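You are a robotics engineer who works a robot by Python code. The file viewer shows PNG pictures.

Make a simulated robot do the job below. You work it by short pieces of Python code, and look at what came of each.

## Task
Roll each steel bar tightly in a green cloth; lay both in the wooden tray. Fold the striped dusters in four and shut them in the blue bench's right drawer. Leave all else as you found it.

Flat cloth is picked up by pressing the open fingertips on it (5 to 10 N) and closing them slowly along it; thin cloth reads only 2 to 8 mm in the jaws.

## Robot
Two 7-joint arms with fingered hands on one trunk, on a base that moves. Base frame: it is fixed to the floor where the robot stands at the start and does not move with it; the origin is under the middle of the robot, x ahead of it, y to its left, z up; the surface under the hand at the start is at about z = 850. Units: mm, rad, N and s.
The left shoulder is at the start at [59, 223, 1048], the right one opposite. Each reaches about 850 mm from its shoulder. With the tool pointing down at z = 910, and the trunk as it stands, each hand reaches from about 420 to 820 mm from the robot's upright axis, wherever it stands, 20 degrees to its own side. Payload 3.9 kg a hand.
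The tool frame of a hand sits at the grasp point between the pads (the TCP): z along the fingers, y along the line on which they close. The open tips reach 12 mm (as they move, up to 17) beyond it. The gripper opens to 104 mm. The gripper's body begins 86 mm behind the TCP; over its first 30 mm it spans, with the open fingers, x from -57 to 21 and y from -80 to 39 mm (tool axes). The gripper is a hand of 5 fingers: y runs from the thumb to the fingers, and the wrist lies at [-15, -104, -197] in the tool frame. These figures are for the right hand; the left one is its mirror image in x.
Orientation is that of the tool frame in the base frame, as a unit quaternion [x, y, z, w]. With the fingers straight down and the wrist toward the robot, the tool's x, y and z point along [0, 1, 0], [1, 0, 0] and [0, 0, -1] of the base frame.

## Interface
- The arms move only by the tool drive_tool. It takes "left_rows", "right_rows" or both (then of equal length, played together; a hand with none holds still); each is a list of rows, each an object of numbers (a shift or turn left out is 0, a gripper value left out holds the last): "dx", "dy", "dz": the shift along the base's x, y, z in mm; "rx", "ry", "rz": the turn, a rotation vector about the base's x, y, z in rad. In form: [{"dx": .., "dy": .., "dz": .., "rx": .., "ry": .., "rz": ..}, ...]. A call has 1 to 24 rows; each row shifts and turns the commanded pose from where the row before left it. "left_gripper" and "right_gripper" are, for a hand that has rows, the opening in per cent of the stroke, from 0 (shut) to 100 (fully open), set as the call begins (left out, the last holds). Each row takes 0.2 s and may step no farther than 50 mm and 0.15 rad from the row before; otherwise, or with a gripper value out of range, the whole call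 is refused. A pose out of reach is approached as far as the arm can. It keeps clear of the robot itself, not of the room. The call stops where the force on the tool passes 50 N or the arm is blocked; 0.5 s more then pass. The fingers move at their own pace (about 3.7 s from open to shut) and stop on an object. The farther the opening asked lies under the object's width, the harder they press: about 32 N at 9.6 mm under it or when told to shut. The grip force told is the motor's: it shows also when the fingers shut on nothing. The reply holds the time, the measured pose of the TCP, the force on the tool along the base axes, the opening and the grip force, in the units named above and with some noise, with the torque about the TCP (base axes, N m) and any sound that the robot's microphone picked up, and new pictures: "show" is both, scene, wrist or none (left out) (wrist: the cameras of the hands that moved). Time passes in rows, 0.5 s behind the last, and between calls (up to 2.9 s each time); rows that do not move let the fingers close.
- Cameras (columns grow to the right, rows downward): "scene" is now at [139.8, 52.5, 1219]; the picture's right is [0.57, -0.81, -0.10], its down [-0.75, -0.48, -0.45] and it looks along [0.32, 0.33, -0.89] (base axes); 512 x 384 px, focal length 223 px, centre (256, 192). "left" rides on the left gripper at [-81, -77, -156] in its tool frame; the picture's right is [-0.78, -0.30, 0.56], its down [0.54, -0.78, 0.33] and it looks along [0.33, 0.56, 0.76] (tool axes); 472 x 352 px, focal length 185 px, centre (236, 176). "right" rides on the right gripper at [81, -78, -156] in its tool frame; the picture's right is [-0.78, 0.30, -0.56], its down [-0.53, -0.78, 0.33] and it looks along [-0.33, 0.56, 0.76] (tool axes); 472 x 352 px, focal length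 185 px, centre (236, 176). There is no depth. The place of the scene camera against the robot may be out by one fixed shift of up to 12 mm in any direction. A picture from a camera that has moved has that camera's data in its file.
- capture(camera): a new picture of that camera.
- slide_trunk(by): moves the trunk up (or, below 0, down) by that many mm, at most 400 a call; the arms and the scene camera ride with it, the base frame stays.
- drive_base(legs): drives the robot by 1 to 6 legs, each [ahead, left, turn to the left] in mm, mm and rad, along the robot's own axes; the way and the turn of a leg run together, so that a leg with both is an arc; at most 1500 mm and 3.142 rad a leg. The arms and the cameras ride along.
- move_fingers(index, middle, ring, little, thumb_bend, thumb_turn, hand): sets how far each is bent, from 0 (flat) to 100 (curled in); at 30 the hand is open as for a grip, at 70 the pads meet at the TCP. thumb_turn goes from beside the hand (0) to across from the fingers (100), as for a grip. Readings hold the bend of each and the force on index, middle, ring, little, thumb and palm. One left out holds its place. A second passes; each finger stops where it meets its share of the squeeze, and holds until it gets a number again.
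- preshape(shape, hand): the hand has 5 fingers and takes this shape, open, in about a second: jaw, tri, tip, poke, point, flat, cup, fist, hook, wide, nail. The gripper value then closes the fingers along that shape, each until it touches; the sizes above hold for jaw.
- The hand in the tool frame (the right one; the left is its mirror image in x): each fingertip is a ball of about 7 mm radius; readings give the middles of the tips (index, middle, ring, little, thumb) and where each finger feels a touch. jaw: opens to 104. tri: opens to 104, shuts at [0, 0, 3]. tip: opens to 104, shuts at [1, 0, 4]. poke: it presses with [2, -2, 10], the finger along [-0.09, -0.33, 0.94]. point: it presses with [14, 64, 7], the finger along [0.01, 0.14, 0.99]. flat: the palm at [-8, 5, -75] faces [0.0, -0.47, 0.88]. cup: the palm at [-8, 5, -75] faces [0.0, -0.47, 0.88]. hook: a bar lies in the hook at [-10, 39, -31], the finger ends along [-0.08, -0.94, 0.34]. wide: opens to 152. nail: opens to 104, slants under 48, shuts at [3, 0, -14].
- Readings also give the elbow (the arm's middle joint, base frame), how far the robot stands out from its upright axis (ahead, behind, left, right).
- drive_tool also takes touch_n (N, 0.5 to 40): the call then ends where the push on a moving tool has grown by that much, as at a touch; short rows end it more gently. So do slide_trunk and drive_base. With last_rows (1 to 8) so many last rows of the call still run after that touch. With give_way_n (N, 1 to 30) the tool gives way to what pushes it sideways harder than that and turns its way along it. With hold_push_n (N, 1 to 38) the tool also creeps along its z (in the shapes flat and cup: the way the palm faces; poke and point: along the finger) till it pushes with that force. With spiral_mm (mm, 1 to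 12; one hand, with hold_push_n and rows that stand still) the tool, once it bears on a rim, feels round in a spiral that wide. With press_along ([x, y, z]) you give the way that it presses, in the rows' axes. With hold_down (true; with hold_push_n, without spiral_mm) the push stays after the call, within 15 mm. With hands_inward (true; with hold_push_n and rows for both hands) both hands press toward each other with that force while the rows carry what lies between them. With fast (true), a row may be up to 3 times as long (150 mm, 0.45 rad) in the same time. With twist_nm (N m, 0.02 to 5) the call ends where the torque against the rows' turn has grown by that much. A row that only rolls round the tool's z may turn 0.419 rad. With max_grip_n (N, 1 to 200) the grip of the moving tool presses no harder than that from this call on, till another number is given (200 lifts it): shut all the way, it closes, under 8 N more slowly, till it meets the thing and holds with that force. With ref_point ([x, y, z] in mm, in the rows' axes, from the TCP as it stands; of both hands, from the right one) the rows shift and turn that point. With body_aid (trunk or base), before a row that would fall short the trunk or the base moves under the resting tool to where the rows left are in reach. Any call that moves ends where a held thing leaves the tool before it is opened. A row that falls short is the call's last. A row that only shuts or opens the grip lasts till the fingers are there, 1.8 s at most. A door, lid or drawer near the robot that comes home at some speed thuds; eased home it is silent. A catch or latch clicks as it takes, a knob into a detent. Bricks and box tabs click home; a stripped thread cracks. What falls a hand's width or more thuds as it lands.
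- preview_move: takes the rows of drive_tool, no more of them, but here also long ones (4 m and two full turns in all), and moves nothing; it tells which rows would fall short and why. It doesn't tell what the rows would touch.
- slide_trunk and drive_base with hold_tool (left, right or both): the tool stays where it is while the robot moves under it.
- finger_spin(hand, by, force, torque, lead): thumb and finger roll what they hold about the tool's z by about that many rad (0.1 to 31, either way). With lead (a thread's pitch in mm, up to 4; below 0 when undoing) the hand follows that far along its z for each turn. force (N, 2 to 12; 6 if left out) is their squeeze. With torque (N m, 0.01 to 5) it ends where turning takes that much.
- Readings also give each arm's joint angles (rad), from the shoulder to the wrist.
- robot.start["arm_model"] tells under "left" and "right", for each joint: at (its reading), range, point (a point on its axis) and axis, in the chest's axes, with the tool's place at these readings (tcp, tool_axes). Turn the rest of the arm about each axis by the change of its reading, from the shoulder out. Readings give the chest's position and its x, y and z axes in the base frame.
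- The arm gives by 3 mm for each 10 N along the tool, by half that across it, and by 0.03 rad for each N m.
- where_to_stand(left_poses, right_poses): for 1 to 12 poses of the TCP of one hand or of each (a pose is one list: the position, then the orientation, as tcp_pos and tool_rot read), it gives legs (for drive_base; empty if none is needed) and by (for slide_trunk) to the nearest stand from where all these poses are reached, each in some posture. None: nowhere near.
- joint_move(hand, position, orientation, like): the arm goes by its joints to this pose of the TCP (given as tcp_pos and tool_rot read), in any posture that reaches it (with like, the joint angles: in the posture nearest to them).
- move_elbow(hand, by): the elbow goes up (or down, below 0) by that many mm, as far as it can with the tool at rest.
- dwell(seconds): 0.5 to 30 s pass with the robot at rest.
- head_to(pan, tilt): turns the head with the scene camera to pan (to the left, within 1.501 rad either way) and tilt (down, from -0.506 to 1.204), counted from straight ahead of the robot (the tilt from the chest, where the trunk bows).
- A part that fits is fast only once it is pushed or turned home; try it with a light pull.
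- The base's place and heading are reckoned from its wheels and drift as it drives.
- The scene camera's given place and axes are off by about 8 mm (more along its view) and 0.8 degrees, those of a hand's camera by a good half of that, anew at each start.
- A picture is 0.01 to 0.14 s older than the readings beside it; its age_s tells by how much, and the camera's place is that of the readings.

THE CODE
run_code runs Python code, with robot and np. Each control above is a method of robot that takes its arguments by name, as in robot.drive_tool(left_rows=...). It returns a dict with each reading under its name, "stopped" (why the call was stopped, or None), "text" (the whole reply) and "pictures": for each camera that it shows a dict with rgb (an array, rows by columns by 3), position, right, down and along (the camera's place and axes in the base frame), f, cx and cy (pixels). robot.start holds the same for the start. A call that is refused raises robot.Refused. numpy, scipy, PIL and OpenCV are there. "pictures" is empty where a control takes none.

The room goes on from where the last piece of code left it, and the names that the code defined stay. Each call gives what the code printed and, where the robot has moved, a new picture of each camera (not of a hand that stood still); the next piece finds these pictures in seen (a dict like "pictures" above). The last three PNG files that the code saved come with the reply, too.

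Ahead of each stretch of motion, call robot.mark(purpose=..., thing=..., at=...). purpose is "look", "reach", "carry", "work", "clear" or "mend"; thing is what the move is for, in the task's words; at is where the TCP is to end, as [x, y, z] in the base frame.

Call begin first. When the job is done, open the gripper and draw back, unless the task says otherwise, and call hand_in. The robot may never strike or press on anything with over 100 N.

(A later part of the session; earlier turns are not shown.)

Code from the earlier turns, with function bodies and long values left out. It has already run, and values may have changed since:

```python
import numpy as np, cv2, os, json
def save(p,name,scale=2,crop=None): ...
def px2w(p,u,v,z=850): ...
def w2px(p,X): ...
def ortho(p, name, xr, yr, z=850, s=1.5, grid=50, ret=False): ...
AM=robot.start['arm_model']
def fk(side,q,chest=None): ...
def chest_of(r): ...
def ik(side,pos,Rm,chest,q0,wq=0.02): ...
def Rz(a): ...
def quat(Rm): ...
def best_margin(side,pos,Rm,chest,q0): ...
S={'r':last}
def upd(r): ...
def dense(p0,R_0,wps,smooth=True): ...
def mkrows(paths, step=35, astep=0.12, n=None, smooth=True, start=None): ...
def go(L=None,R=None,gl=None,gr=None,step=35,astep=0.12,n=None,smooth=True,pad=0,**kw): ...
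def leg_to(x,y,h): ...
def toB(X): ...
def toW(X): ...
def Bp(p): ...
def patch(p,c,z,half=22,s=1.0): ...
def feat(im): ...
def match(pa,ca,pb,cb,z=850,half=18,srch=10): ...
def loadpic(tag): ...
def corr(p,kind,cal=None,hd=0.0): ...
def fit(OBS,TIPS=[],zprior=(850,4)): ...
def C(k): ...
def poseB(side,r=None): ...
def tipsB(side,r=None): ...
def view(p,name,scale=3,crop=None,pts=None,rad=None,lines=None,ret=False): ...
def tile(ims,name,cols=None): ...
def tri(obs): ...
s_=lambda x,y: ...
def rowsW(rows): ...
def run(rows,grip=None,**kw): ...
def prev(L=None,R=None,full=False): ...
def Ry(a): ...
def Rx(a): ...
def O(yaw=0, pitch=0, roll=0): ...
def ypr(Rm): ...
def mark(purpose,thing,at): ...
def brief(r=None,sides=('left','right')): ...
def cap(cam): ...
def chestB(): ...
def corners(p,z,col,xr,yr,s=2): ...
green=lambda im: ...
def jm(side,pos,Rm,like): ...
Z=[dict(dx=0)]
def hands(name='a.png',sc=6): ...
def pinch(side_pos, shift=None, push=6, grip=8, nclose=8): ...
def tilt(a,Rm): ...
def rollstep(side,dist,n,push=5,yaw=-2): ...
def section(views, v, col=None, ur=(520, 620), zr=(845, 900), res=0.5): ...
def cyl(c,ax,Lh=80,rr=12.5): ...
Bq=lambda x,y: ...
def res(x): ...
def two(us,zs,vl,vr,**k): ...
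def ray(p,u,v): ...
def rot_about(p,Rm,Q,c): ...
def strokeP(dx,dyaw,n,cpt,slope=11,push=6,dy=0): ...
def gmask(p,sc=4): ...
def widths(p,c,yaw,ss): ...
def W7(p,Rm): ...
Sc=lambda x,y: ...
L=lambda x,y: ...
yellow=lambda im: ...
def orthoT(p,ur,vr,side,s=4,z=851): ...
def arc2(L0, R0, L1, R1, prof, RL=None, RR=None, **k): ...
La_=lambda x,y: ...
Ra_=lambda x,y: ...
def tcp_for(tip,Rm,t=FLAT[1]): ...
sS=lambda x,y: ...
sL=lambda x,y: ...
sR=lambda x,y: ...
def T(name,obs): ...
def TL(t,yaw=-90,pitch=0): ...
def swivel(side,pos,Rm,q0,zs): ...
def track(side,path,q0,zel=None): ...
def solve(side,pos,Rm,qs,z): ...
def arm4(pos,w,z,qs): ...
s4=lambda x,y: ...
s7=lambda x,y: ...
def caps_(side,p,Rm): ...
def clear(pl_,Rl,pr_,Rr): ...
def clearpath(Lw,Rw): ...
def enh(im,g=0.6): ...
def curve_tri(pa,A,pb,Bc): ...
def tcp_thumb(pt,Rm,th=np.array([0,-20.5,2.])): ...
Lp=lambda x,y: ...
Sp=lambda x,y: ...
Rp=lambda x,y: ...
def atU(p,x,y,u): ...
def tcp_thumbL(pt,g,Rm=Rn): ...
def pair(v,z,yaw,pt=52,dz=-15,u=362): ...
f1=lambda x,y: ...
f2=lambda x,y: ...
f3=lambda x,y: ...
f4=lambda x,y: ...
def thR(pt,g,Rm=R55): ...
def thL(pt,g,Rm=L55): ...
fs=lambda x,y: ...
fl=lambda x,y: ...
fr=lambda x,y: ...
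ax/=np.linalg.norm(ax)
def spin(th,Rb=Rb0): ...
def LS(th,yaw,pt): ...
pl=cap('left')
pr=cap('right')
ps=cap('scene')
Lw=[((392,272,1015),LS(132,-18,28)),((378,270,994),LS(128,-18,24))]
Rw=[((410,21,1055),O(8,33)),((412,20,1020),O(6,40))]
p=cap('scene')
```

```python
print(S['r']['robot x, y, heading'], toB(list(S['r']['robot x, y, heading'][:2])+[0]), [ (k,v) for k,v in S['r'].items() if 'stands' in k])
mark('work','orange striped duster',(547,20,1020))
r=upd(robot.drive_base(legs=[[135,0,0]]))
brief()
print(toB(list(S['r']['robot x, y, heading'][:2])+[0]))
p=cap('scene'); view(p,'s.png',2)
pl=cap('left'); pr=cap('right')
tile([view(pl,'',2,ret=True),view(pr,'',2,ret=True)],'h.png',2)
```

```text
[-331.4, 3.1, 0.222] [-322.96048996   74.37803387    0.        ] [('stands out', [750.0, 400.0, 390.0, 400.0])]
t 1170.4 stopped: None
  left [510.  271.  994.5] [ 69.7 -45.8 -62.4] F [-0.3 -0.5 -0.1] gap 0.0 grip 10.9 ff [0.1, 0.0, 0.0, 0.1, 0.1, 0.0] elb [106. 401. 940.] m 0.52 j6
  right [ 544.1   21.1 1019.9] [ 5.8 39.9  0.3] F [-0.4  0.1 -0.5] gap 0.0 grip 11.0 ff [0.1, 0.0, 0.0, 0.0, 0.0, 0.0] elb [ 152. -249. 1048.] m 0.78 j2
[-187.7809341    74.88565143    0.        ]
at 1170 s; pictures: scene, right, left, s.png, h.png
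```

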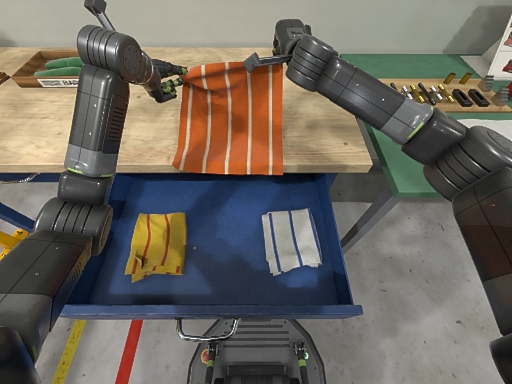

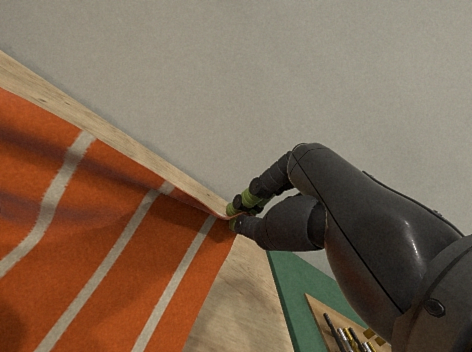

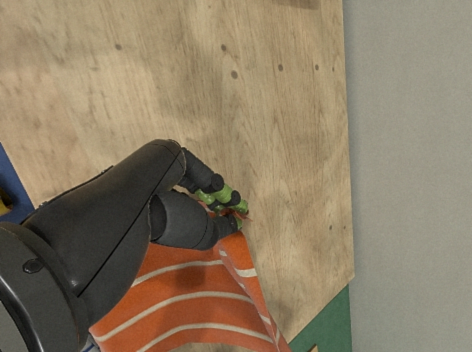

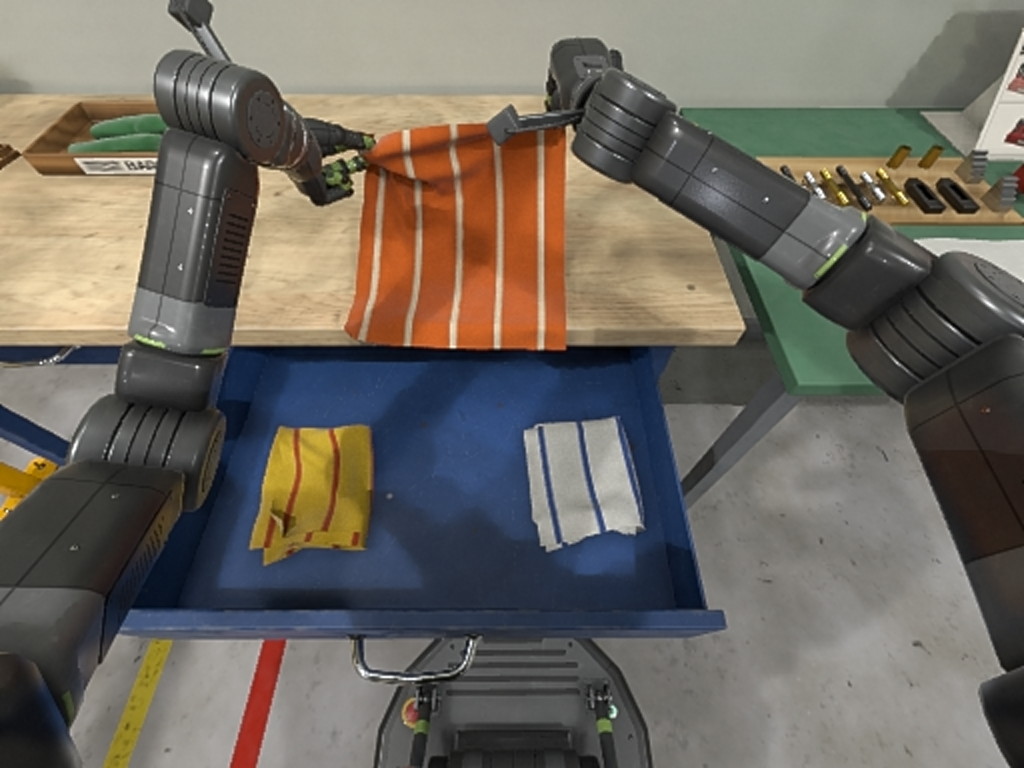

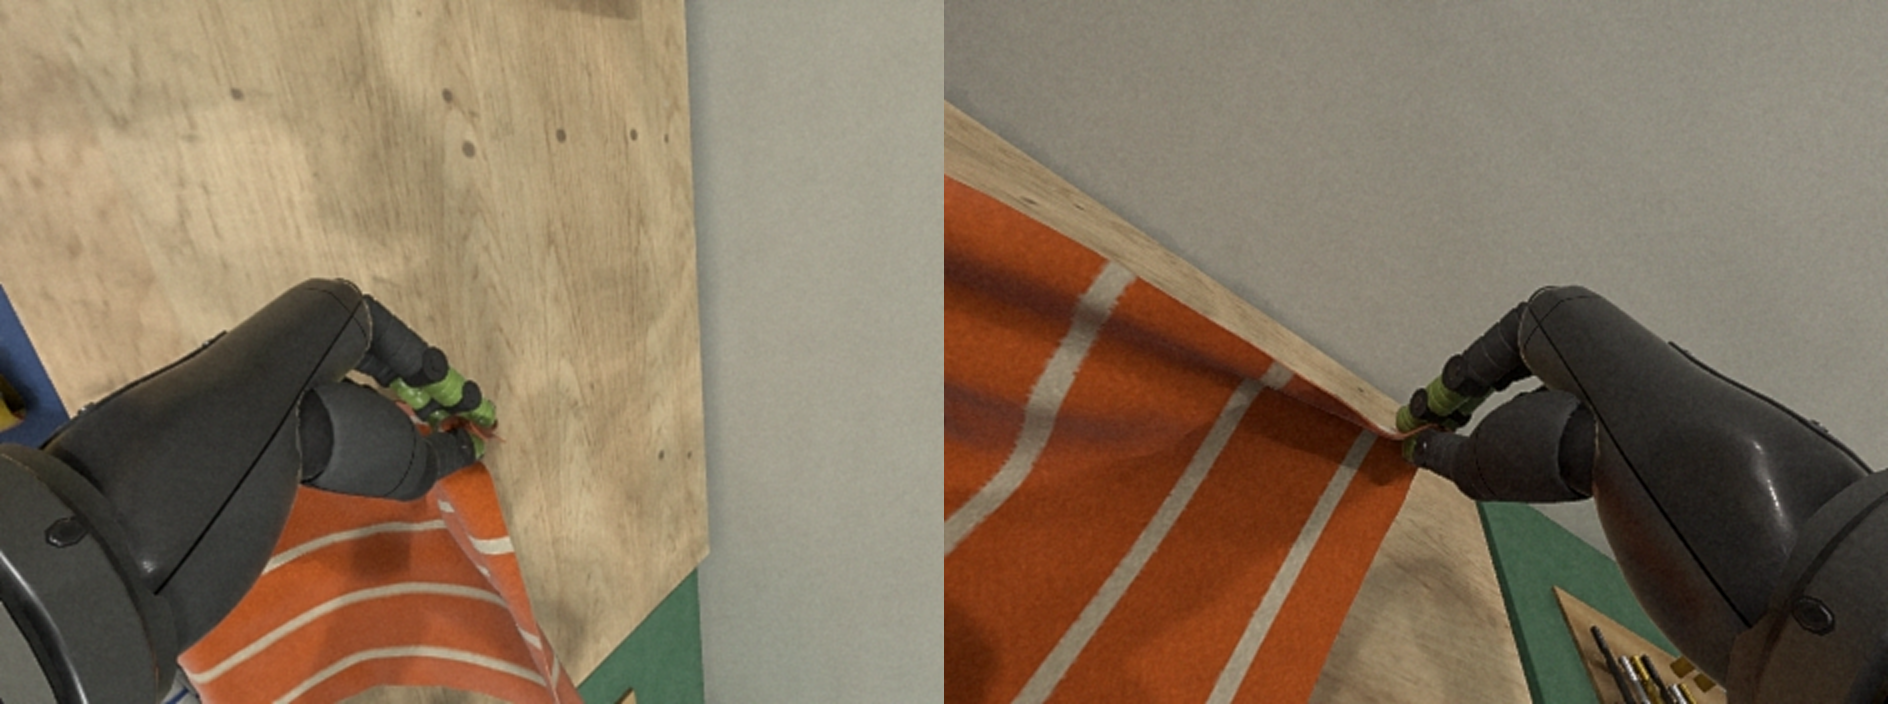

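```python
view(p,'s.png',6,crop=(160,120,300,190))
for (x,y) in [(172.5,164),(178,171),(205,173),(228,174),(250,174.5),(283,175)]:
    print((x,y),px2w(p,x,y,850).round(), atU(p,x,y,322).round(), atU(p,x,y,312).round())
print(p['position'])
ortho(p,'o.png',(250,700),(-100,400),z=850,s=2)
print(w2px(p,np.array([[326,0,850],[326,300,850],[326,0,815],[326,300,815]])))
```

```text
(172.5, 164) [332. 304. 850.] [322. 299. 861.] [312. 293. 873.]
(178, 171) [308. 285. 850.] [322. 293. 832.] [312. 287. 845.]
(205, 173) [301. 213. 850.] [322. 221. 823.] [312. 217. 836.]
(228, 174) [298. 152. 850.] [322. 157. 819.] [312. 155. 832.]
(250, 174.5) [296.  95. 850.] [322.  96. 817.] [312.  96. 829.]
(283, 175) [294.   9. 850.] [322.   3. 814.] [312.   5. 827.]
[ -64.02340316   80.84864948 1309.94008321]
[[285.51736174 165.59788012]
 [173.69008515 165.65066768]
 [284.12573076 173.69317555]
 [177.49507336 173.75341374]]
at 1170 s; pictures: s.png, o.png
```

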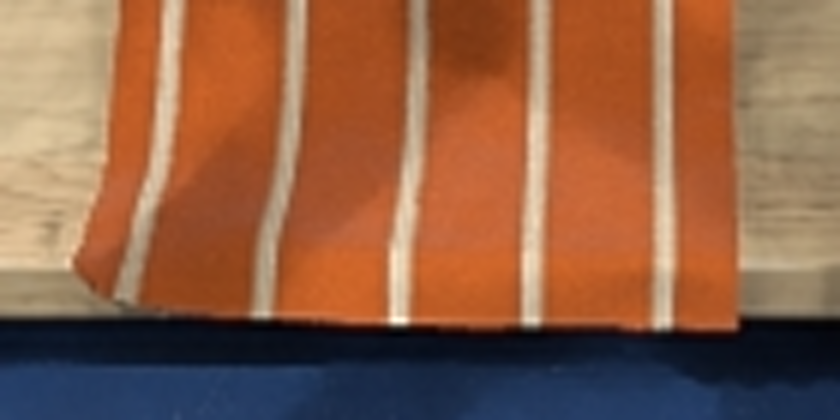

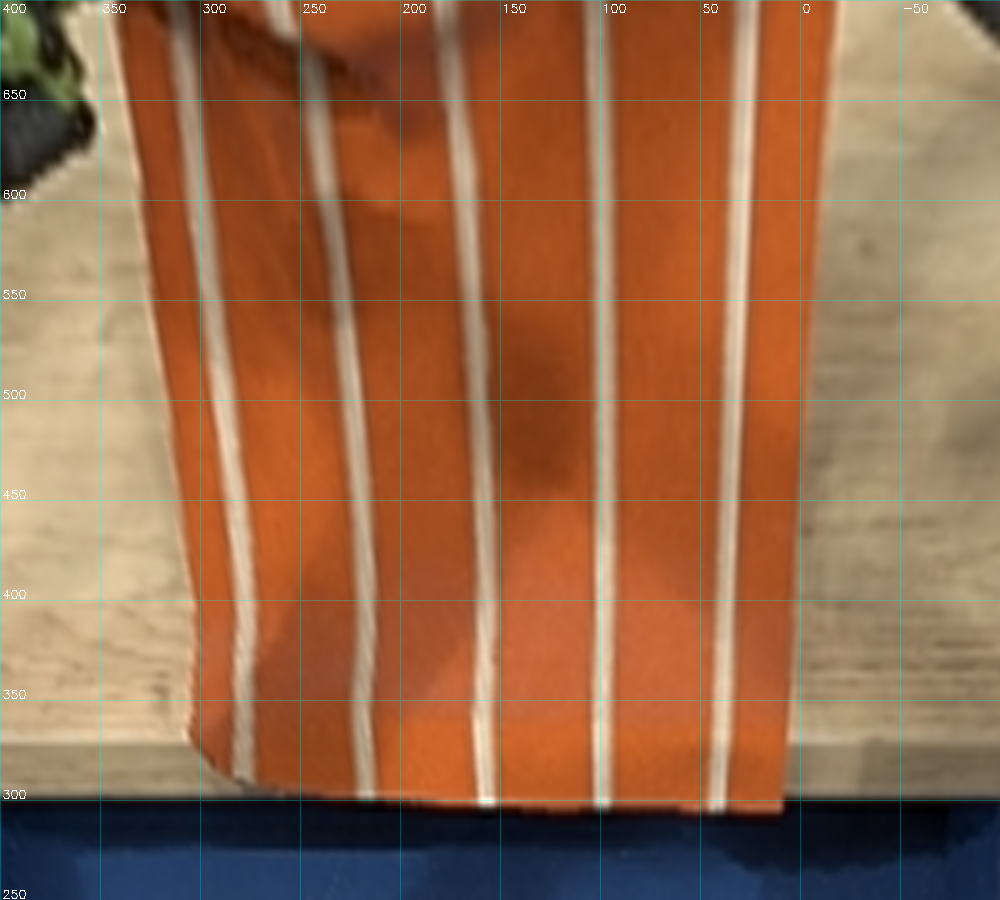

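```python
for nm,Rm in [('now',poseB('left',S['r'])[1]),('a',LS(135,-18,20)),('b',LS(142,-18,12)),('c',LS(150,-18,5))]:
    print(nm,'x',Rm[:,0].round(2),'y',Rm[:,1].round(2),'z',Rm[:,2].round(2),'wrist',(Rm@np.array([15,-104,-197])).round())
print(ax, tipsB('left'))
Lw=[((514,272,992),LS(128,-18,24)),((505,273,968),LS(130,-18,22)),((478,274,962),LS(133,-18,20)),((450,275,958),LS(137,-18,17)),((420,276,945),LS(141,-18,13)),((390,277,920),LS(146,-18,9)),((372,277,900),LS(149,-18,6)),((365,277,892),LS(150,-18,5))]
Rw=[((552,21,1017),O(6,40)),((543,20,988),O(6,41)),((505,19,984),O(6,39)),((465,18,984),O(6,40)),((420,17,968),O(6,42)),((370,16,932),O(6,46)),((335,16,895),O(6,52)),((322,16,872),O(6,55))]
prev(L=Lw,R=Rw)
```

```text
now x [-0.66 -0.43 -0.62] y [ 0.24  0.65 -0.72] z [ 0.72 -0.62 -0.32] wrist [-176.   48.  129.]
a x [-0.67 -0.53 -0.52] y [ 0.12  0.62 -0.78] z [ 0.73 -0.58 -0.35] wrist [-167.   43.  142.]
b x [-0.69 -0.6  -0.39] y [-0.06  0.59 -0.8 ] z [ 0.72 -0.54 -0.44] wrist [-146.   35.  165.]
c x [-0.67 -0.69 -0.27] y [-0.23  0.54 -0.81] z [ 0.71 -0.48 -0.52] wrist [-125.   27.  183.]
[0.         0.46685614 0.88433327] [[ 519.43340586  273.15046585  999.86935402]
 [ 506.64930282  264.27924731  984.5442703 ]
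 [ 446.27795345  297.88897556 1002.76174385]
 [ 434.66124594  294.01874417  998.38413998]
 [ 509.07239515  262.04946316 1000.06221752]]
PREV: every row is in reach
at 1170 s; pictures: scene
```

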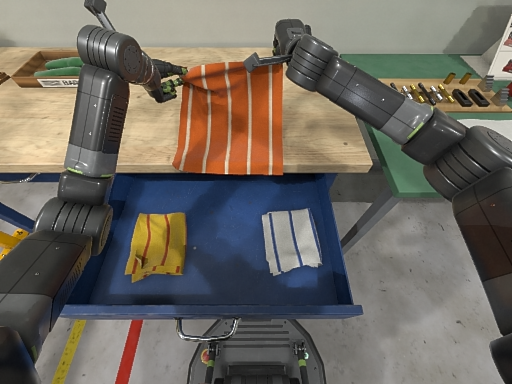

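```python
mark('work','orange striped duster',(420,17,968))
go(L=Lw[:5],R=Rw[:5],step=22)
brief()
p=cap('scene'); view(p,'s.png',4,crop=(100,30,356,222))
pl=cap('left'); pr=cap('right')
tile([view(pl,'',2,ret=True),view(pr,'',2,ret=True)],'h.png',2)
```

```text
t 1173.1 stopped: None
  left [419.5 276.  945.2] [ 93.  -53.3 -43.8] F [ 0.1 -0.5 -0.3] gap 0.0 grip 10.9 ff [0.0, 0.1, 0.0, 0.1, 0.1, 0.1] elb [ 71. 405. 899.] m 0.19 j6
  right [420.5  17.2 968.1] [ 5.9 42.   0.1] F [ 0.2  0.5 -0.2] gap 0.0 grip 10.8 ff [0.0, 0.0, 0.0, 0.1, 0.1, 0.1] elb [ 111. -301.  995.] m 0.58 j4
at 1173 s; pictures: scene, right, left, s.png, h.png
```

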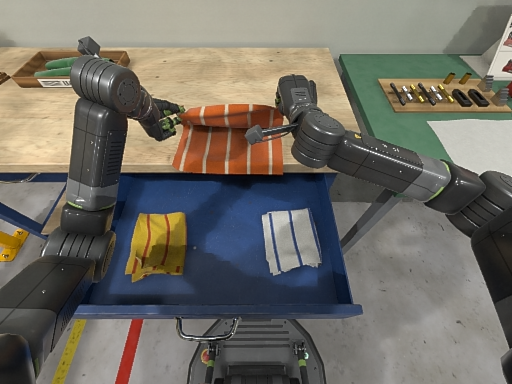

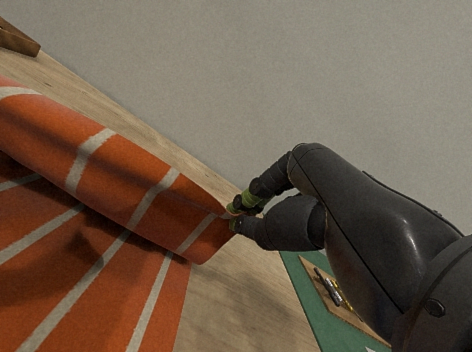

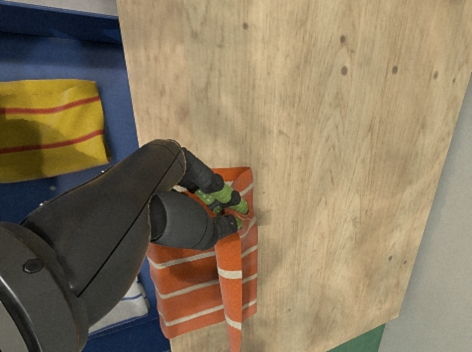

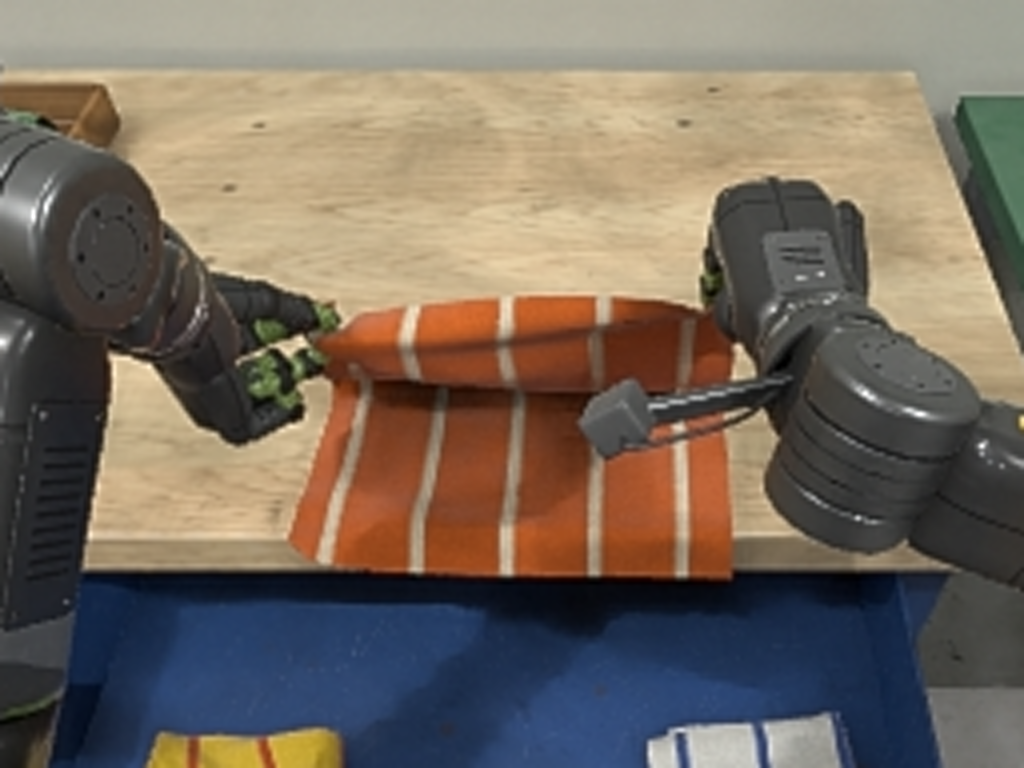

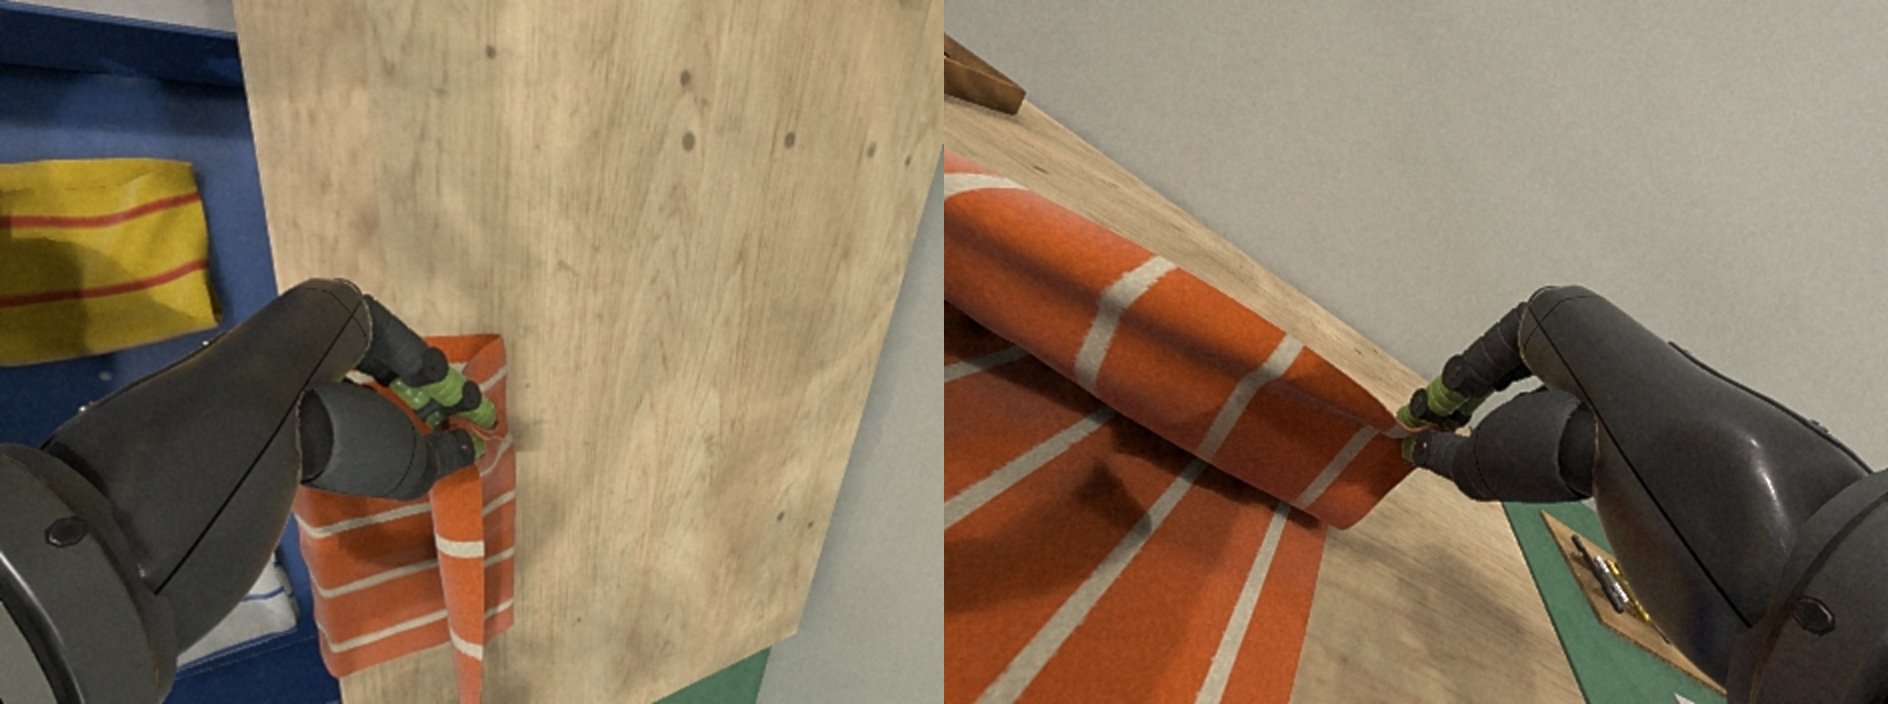

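```python
print('fold L cam',px2w(pl,250,168,855).round(),px2w(pl,257,240,855).round(),px2w(pl,257,311,855).round())
print('lower edge L cam',atU(pl,165,338,322).round(),atU(pl,150,262,322).round())
print('R cam crease',T('cr',[(pr,(201,263)),(p,(283,126))]))
ch=chestB()
qs=np.array(S['r']['left_joint angles']); lo,hi=np.array(AM['left']['range']).T
print(qs.round(2),lo.round(2),hi.round(2))
for nm,pos,Rm in [('c',(365,277,892),LS(150,-18,5)),('b',(365,277,895),LS(141,-18,13)),('a',(365,277,897),LS(130,-18,20)),('d',(365,277,897),LS(135,-5,20)),('e',(365,277,897),LS(120,-18,22))]:
    for z in (860,880,900,930):
        q=solve('left',np.array(pos),Rm,qs,z); T_,A_,pts,_=fk('left',q,ch); m=np.minimum(q-lo,hi-q)
        print(nm,z,'elb',pts[3].round(),'wr',pts[5].round(),'err',np.linalg.norm(T_-pos).round(1),'m %.2f j%d'%(m.min(),m.argmin()+1))
```

```text
fold L cam [477. 296. 855.] [491. 166. 855.] [494.   1. 855.]
lower edge L cam [322.   8. 851.] [322. 177. 866.]
cr [460.3  -0.9 868.5] [[0.4, -1.1], [0.0, 0.5]]
R cam crease [460.32671473  -0.93564063 868.53200951]
[ 0.84  0.34 -0.28  1.8   0.45 -1.82  2.57] [-1.15 -0.4  -2.57  0.03 -2.86 -2.01 -3.  ] [2.97 2.57 2.57 2.51 2.86 2.01 3.  ]
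c 860 elb [ 40. 376. 860.] wr [ 240.  304. 1076.] err 0.0 m 0.02 j6
c 880 elb [ 41. 422. 880.] wr [ 240.  304. 1076.] err 0.0 m 0.09 j6
c 900 elb [ 42. 452. 900.] wr [ 240.  304. 1076.] err 0.0 m 0.08 j7
c 930 elb [ 45. 484. 930.] wr [ 240.  304. 1076.] err 0.0 m -0.04 j7
b 860 elb [ 14. 422. 860.] wr [ 216.  313. 1058.] err 0.0 m 0.23 j6
b 880 elb [ 16. 455. 880.] wr [ 216.  313. 1058.] err 0.0 m 0.26 j7
b 900 elb [ 18. 479. 900.] wr [ 216.  313. 1058.] err 0.0 m 0.17 j7
b 930 elb [ 21. 507. 930.] wr [ 216.  313. 1058.] err 0.0 m 0.06 j7
a 860 elb [-11. 450. 860.] wr [ 197.  321. 1038.] err 0.0 m 0.44 j6
a 880 elb [ -8. 477. 880.] wr [ 197.  321. 1038.] err 0.0 m 0.39 j7
a 900 elb [ -6. 499. 900.] wr [ 197.  321. 1038.] err 0.0 m 0.30 j7
a 930 elb [ -1. 523. 930.] wr [ 197.  321. 1038.] err 0.0 m 0.19 j7
d 860 elb [  3. 436. 860.] wr [ 192.  281. 1039.] err 0.0 m 0.15 j7
d 880 elb [  8. 462. 880.] wr [ 192.  281. 1039.] err 0.0 m 0.04 j7
d 900 elb [ 14. 483. 900.] wr [ 192.  281. 1039.] err 0.0 m -0.05 j7
d 930 elb [ 21. 507. 930.] wr [ 192.  281. 1039.] err 0.0 m -0.17 j7
e 860 elb [-20. 458. 860.] wr [ 192.  325. 1031.] err 0.0 m 0.44 j4
e 880 elb [-17. 484. 880.] wr [ 192.  325. 1031.] err 0.0 m 0.44 j4
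e 900 elb [-14. 504. 900.] wr [ 192.  325. 1031.] err 0.0 m 0.44 j4
e 930 elb [ -8. 528. 930.] wr [ 192.  325. 1031.] err 0.0 m 0.34 j7
at 1173 s; pictures: none, as the robot has not moved
```

```python
mark('work','orange striped duster',(335,16,895))
upd(robot.move_elbow(hand='left',by=35)); brief(sides=['left'])
Lw2=[((392,279,922),LS(141,-18,13)),((374,281,904),LS(141,-18,13))]
Rw2=[((370,16,932),O(6,46)),((335,16,895),O(6,52))]
prev(L=Lw2,R=Rw2)
go(L=Lw2,R=Rw2,step=20)
brief()
p=cap('scene'); view(p,'s.png',4,crop=(100,30,356,222))
pl=cap('left'); pr=cap('right')
tile([view(pl,'',2,ret=True),view(pr,'',2,ret=True)],'h.png',2)
```

```text
t 1174.2 stopped: None
  left [419.6 276.3 945.3] [ 93.2 -53.3 -43.7] F [ 0.1 -0.9  0.1] gap 0.0 grip 10.8 ff [0.0, 0.0, 0.0, 0.0, 0.0, 0.1] elb [ 71. 462. 936.] m 0.22 j7
PREV: every row is in reach
t 1175.9 stopped: None
  left [374.  279.7 903.8] [ 92.9 -53.3 -44. ] F [-0.1 -4.3 -0.4] gap 0.0 grip 11.5 ff [0.0, 0.1, 0.0, 0.0, 0.0, 0.0] elb [ 27. 481. 907.] m 0.17 j7
  right [334.3  16.8 895.4] [ 5.8 52.2  0.1] F [0.4 3.9 0.3] gap 0.0 grip 10.8 ff [0.0, 0.0, 0.1, 0.0, 0.1, 0.1] elb [  59. -318.  931.] m 0.40 j4
at 1176 s; pictures: scene, right, left, s.png, h.png
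```

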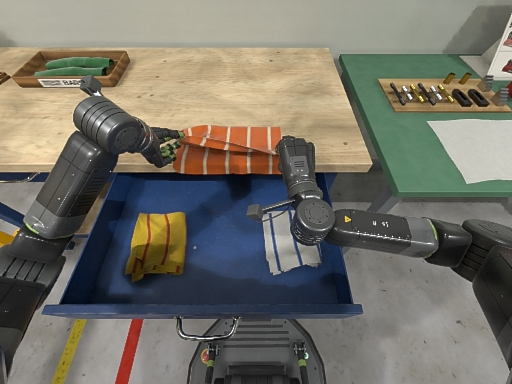

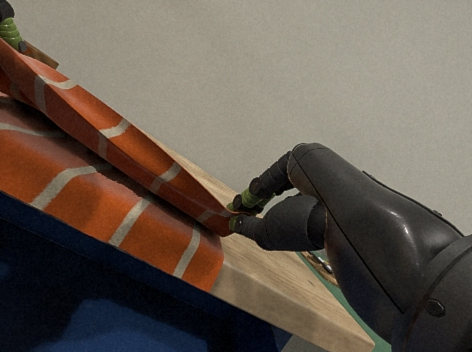

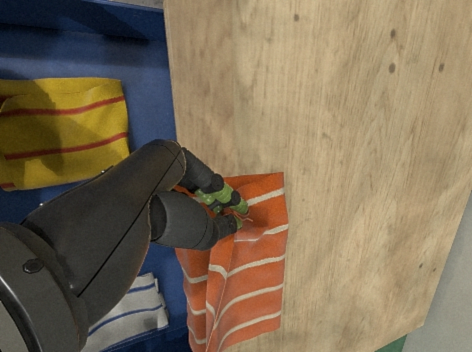

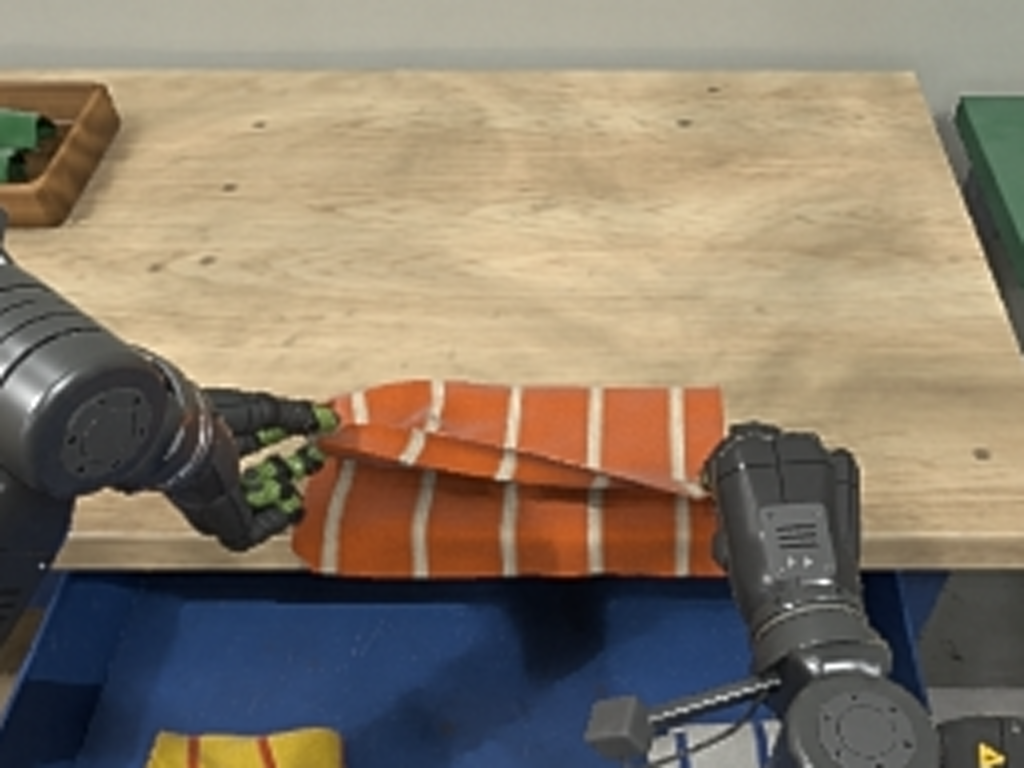

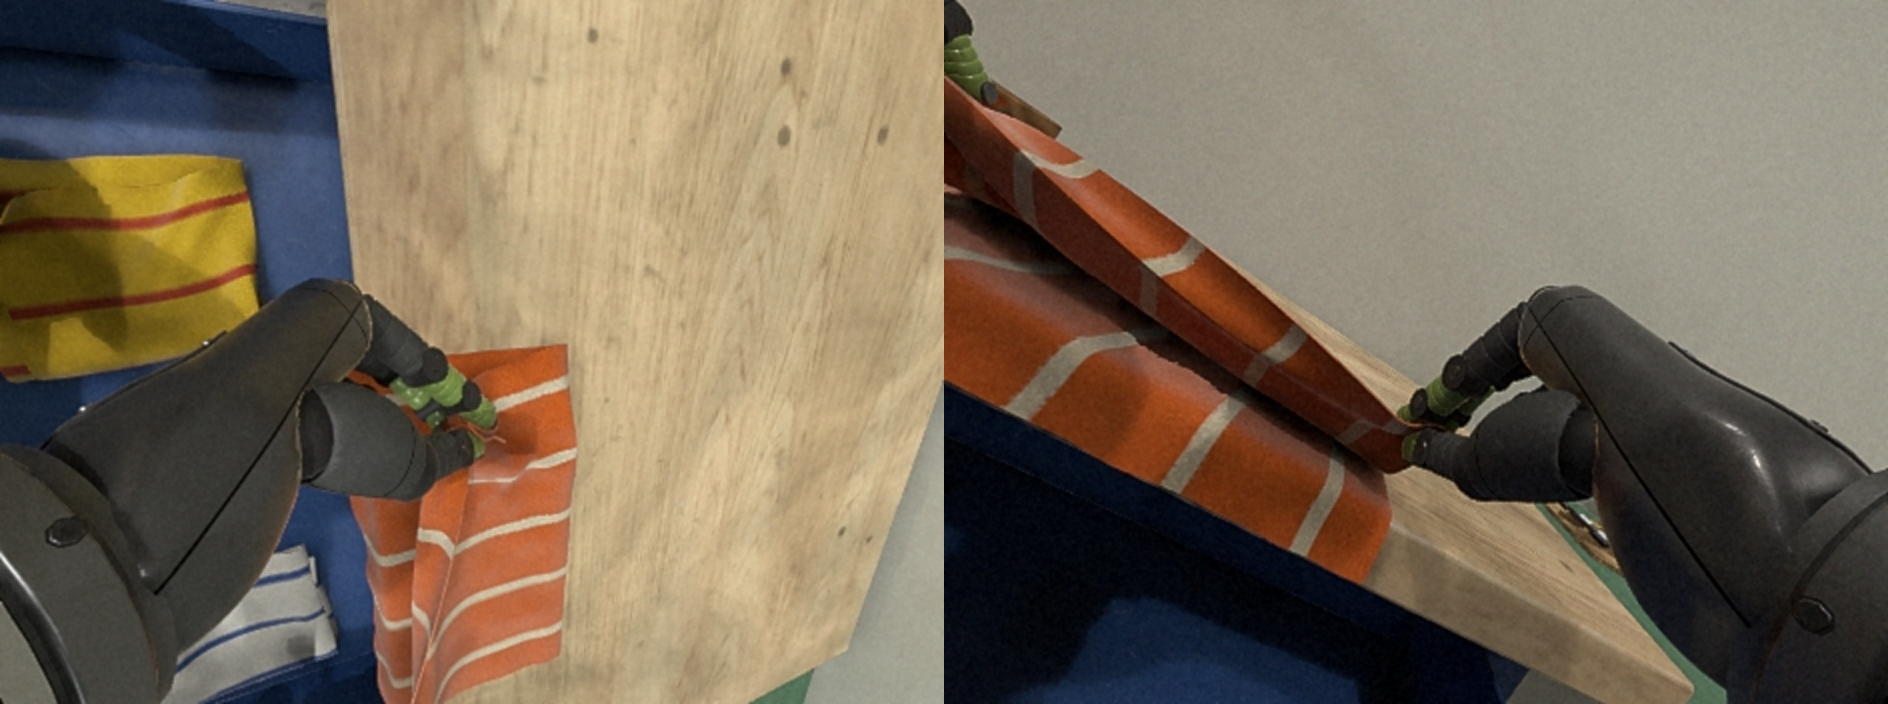

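```python
print('fold L cam',px2w(pl,283,172,856).round(),px2w(pl,288,222,856).round(),px2w(pl,280,328,856).round())
print('fold scene',[px2w(p,x,y,856).round() for x,y in [(185,129),(208,125),(230,126),(280,127)]])
for xy in [(212,292),(178,276),(110,243),(32,206)]: print('lower edge R cam',atU(pr,*xy,323).round())
view(pr,'a.png',4,crop=(0,30,270,310)); view(pl,'b.png',4,crop=(150,140,320,352))
```

```text
fold L cam [463. 301. 856.] [477. 221. 856.] [475.   2. 856.]
fold scene [array([463., 292., 856.]), array([481., 225., 856.]), array([477., 158., 856.]), array([472.,   6., 856.])]
lower edge R cam [323.  -2. 819.]
lower edge R cam [323.  36. 819.]
lower edge R cam [323. 102. 818.]
lower edge R cam [323. 165. 818.]
at 1176 s; pictures: a.png, b.png
```

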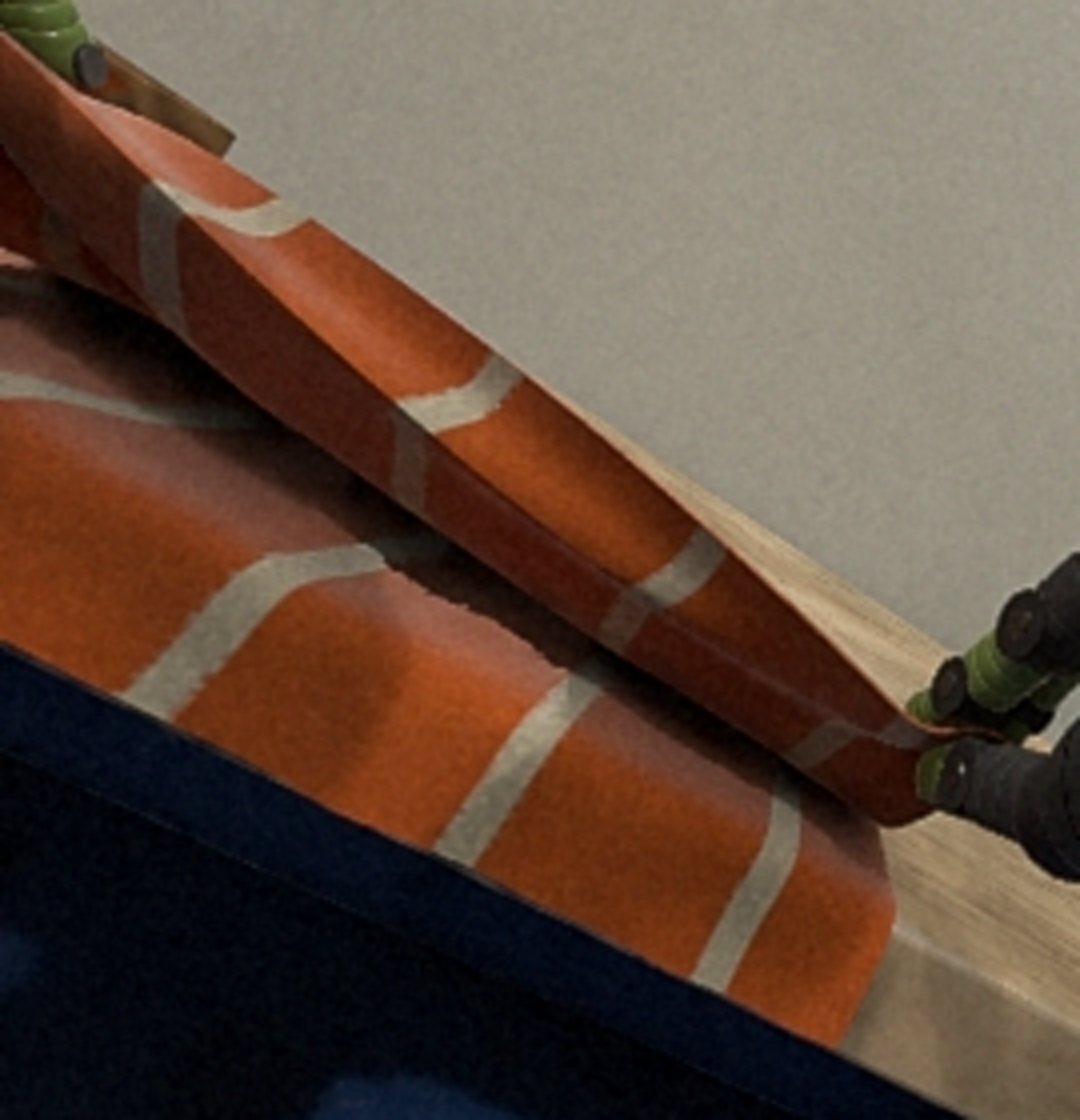

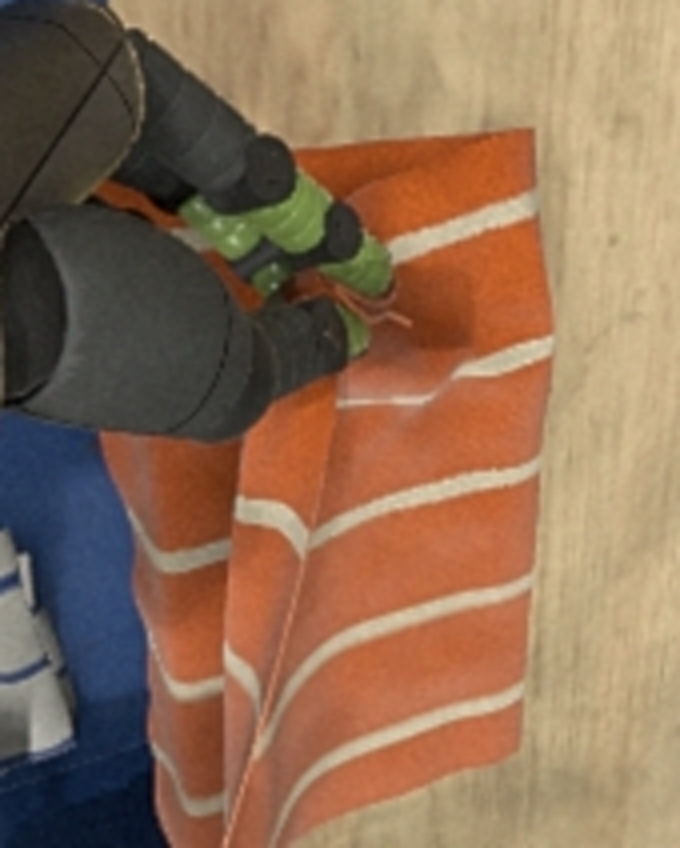

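```python
mark('work','orange striped duster',(322,15,872))
Lw3=[((366,269,890),LS(141,-18,13))]
Rw3=[((322,15,872),O(6,55))]
prev(L=Lw3,R=Rw3)
go(L=Lw3,R=Rw3,step=10)
brief()
print(tipsB('left').round())
p=cap('scene'); view(p,'s.png',5,crop=(130,90,330,200))
pl=cap('left'); pr=cap('right')
tile([view(pl,'',2,ret=True),view(pr,'',2,ret=True)],'h.png',2)
```

```text
PREV: every row is in reach
t 1177.5 stopped: None
  left [365.9 270.5 890.2] [ 93.1 -53.3 -43.1] F [-0.1 -0.6  0. ] gap 0.0 grip 10.7 ff [0.1, 0.0, 0.0, 0.0, 0.0, 0.0] elb [ 22. 479. 900.] m 0.16 j7
  right [322.2  13.7 871.4] [ 5.9 54.7 -0. ] F [ 0.4  0.9 -0.2] gap 0.0 grip 10.9 ff [0.0, 0.1, 0.1, 0.0, 0.0, 0.1] elb [  43. -321.  917.] m 0.43 j4
[[375. 275. 893.]
 [362. 262. 882.]
 [302. 289. 911.]
 [291. 283. 910.]
 [367. 262. 896.]]
at 1177 s; pictures: scene, right, left, s.png, h.png
```

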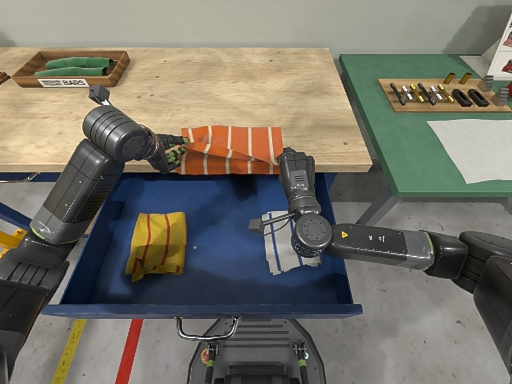

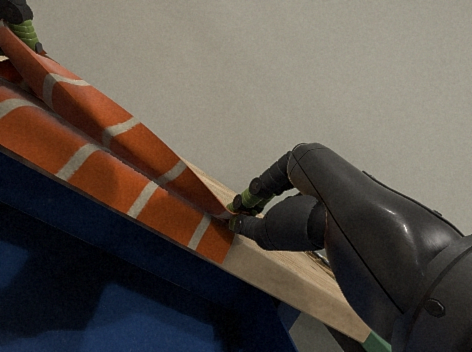

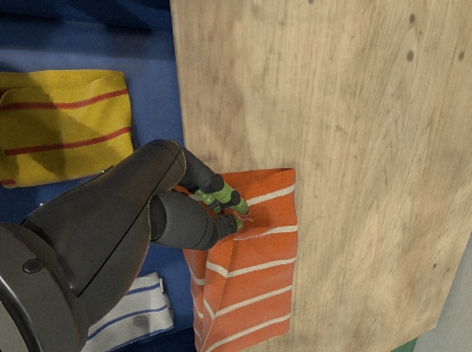

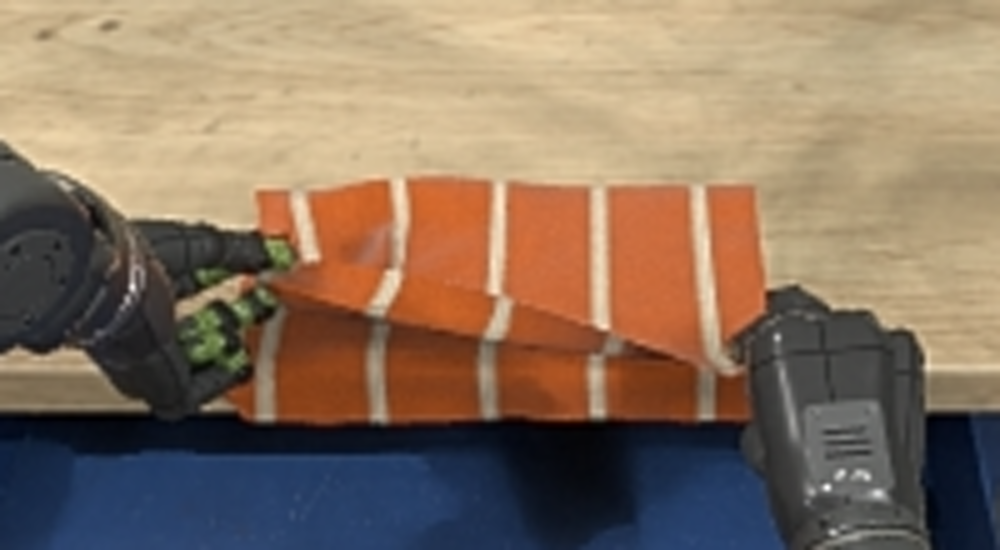

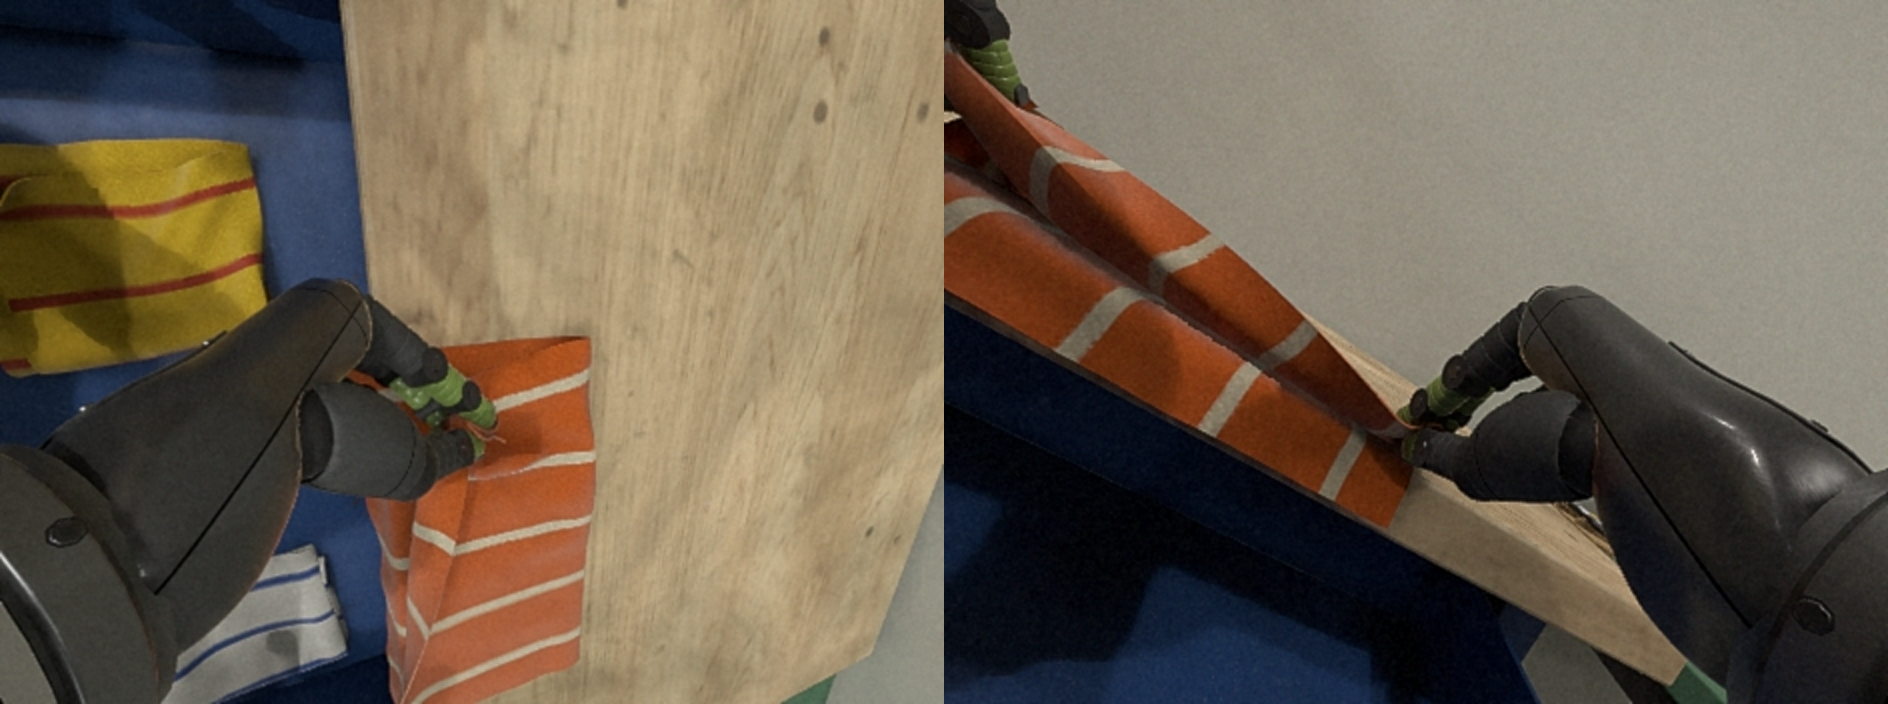

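```python
mark('clear','orange striped duster',(315,330,945))
Lw4=[((345,285,897),LS(141,-18,13)),((318,308,915),LS(135,-18,16)),((305,335,950),LS(110,-18,22))]
prev(L=Lw4)
run({'left':Z*3},{'left':22})
go(L=Lw4,step=22)
brief()
p=cap('scene'); view(p,'s.png',5,crop=(130,90,330,200))
pl=cap('left'); pr=cap('right')
tile([view(pl,'',2,ret=True),view(pr,'',2,ret=True)],'h.png',2)
```

```text
PREV: every row is in reach
t 1180.7 stopped: None
  left [304.3 334.8 950. ] [ 61.  -32.3 -58.3] F [-0.  -0.2 -0.4] gap 24.5 grip 0.0 ff [0.0, 0.0, 0.1, 0.1, 0.0, 0.1] elb [-68. 576. 958.] m 0.23 j4
  right [321.8  14.2 871.7] [ 6.  54.7 -0.2] F [ 0.3 -0.2 -0.1] gap 0.0 grip 11.4 ff [0.0, 0.0, 0.0, 0.1, 0.1, 0.1] elb [  43. -321.  918.] m 0.43 j4
at 1181 s; pictures: scene, left, s.png, h.png
```

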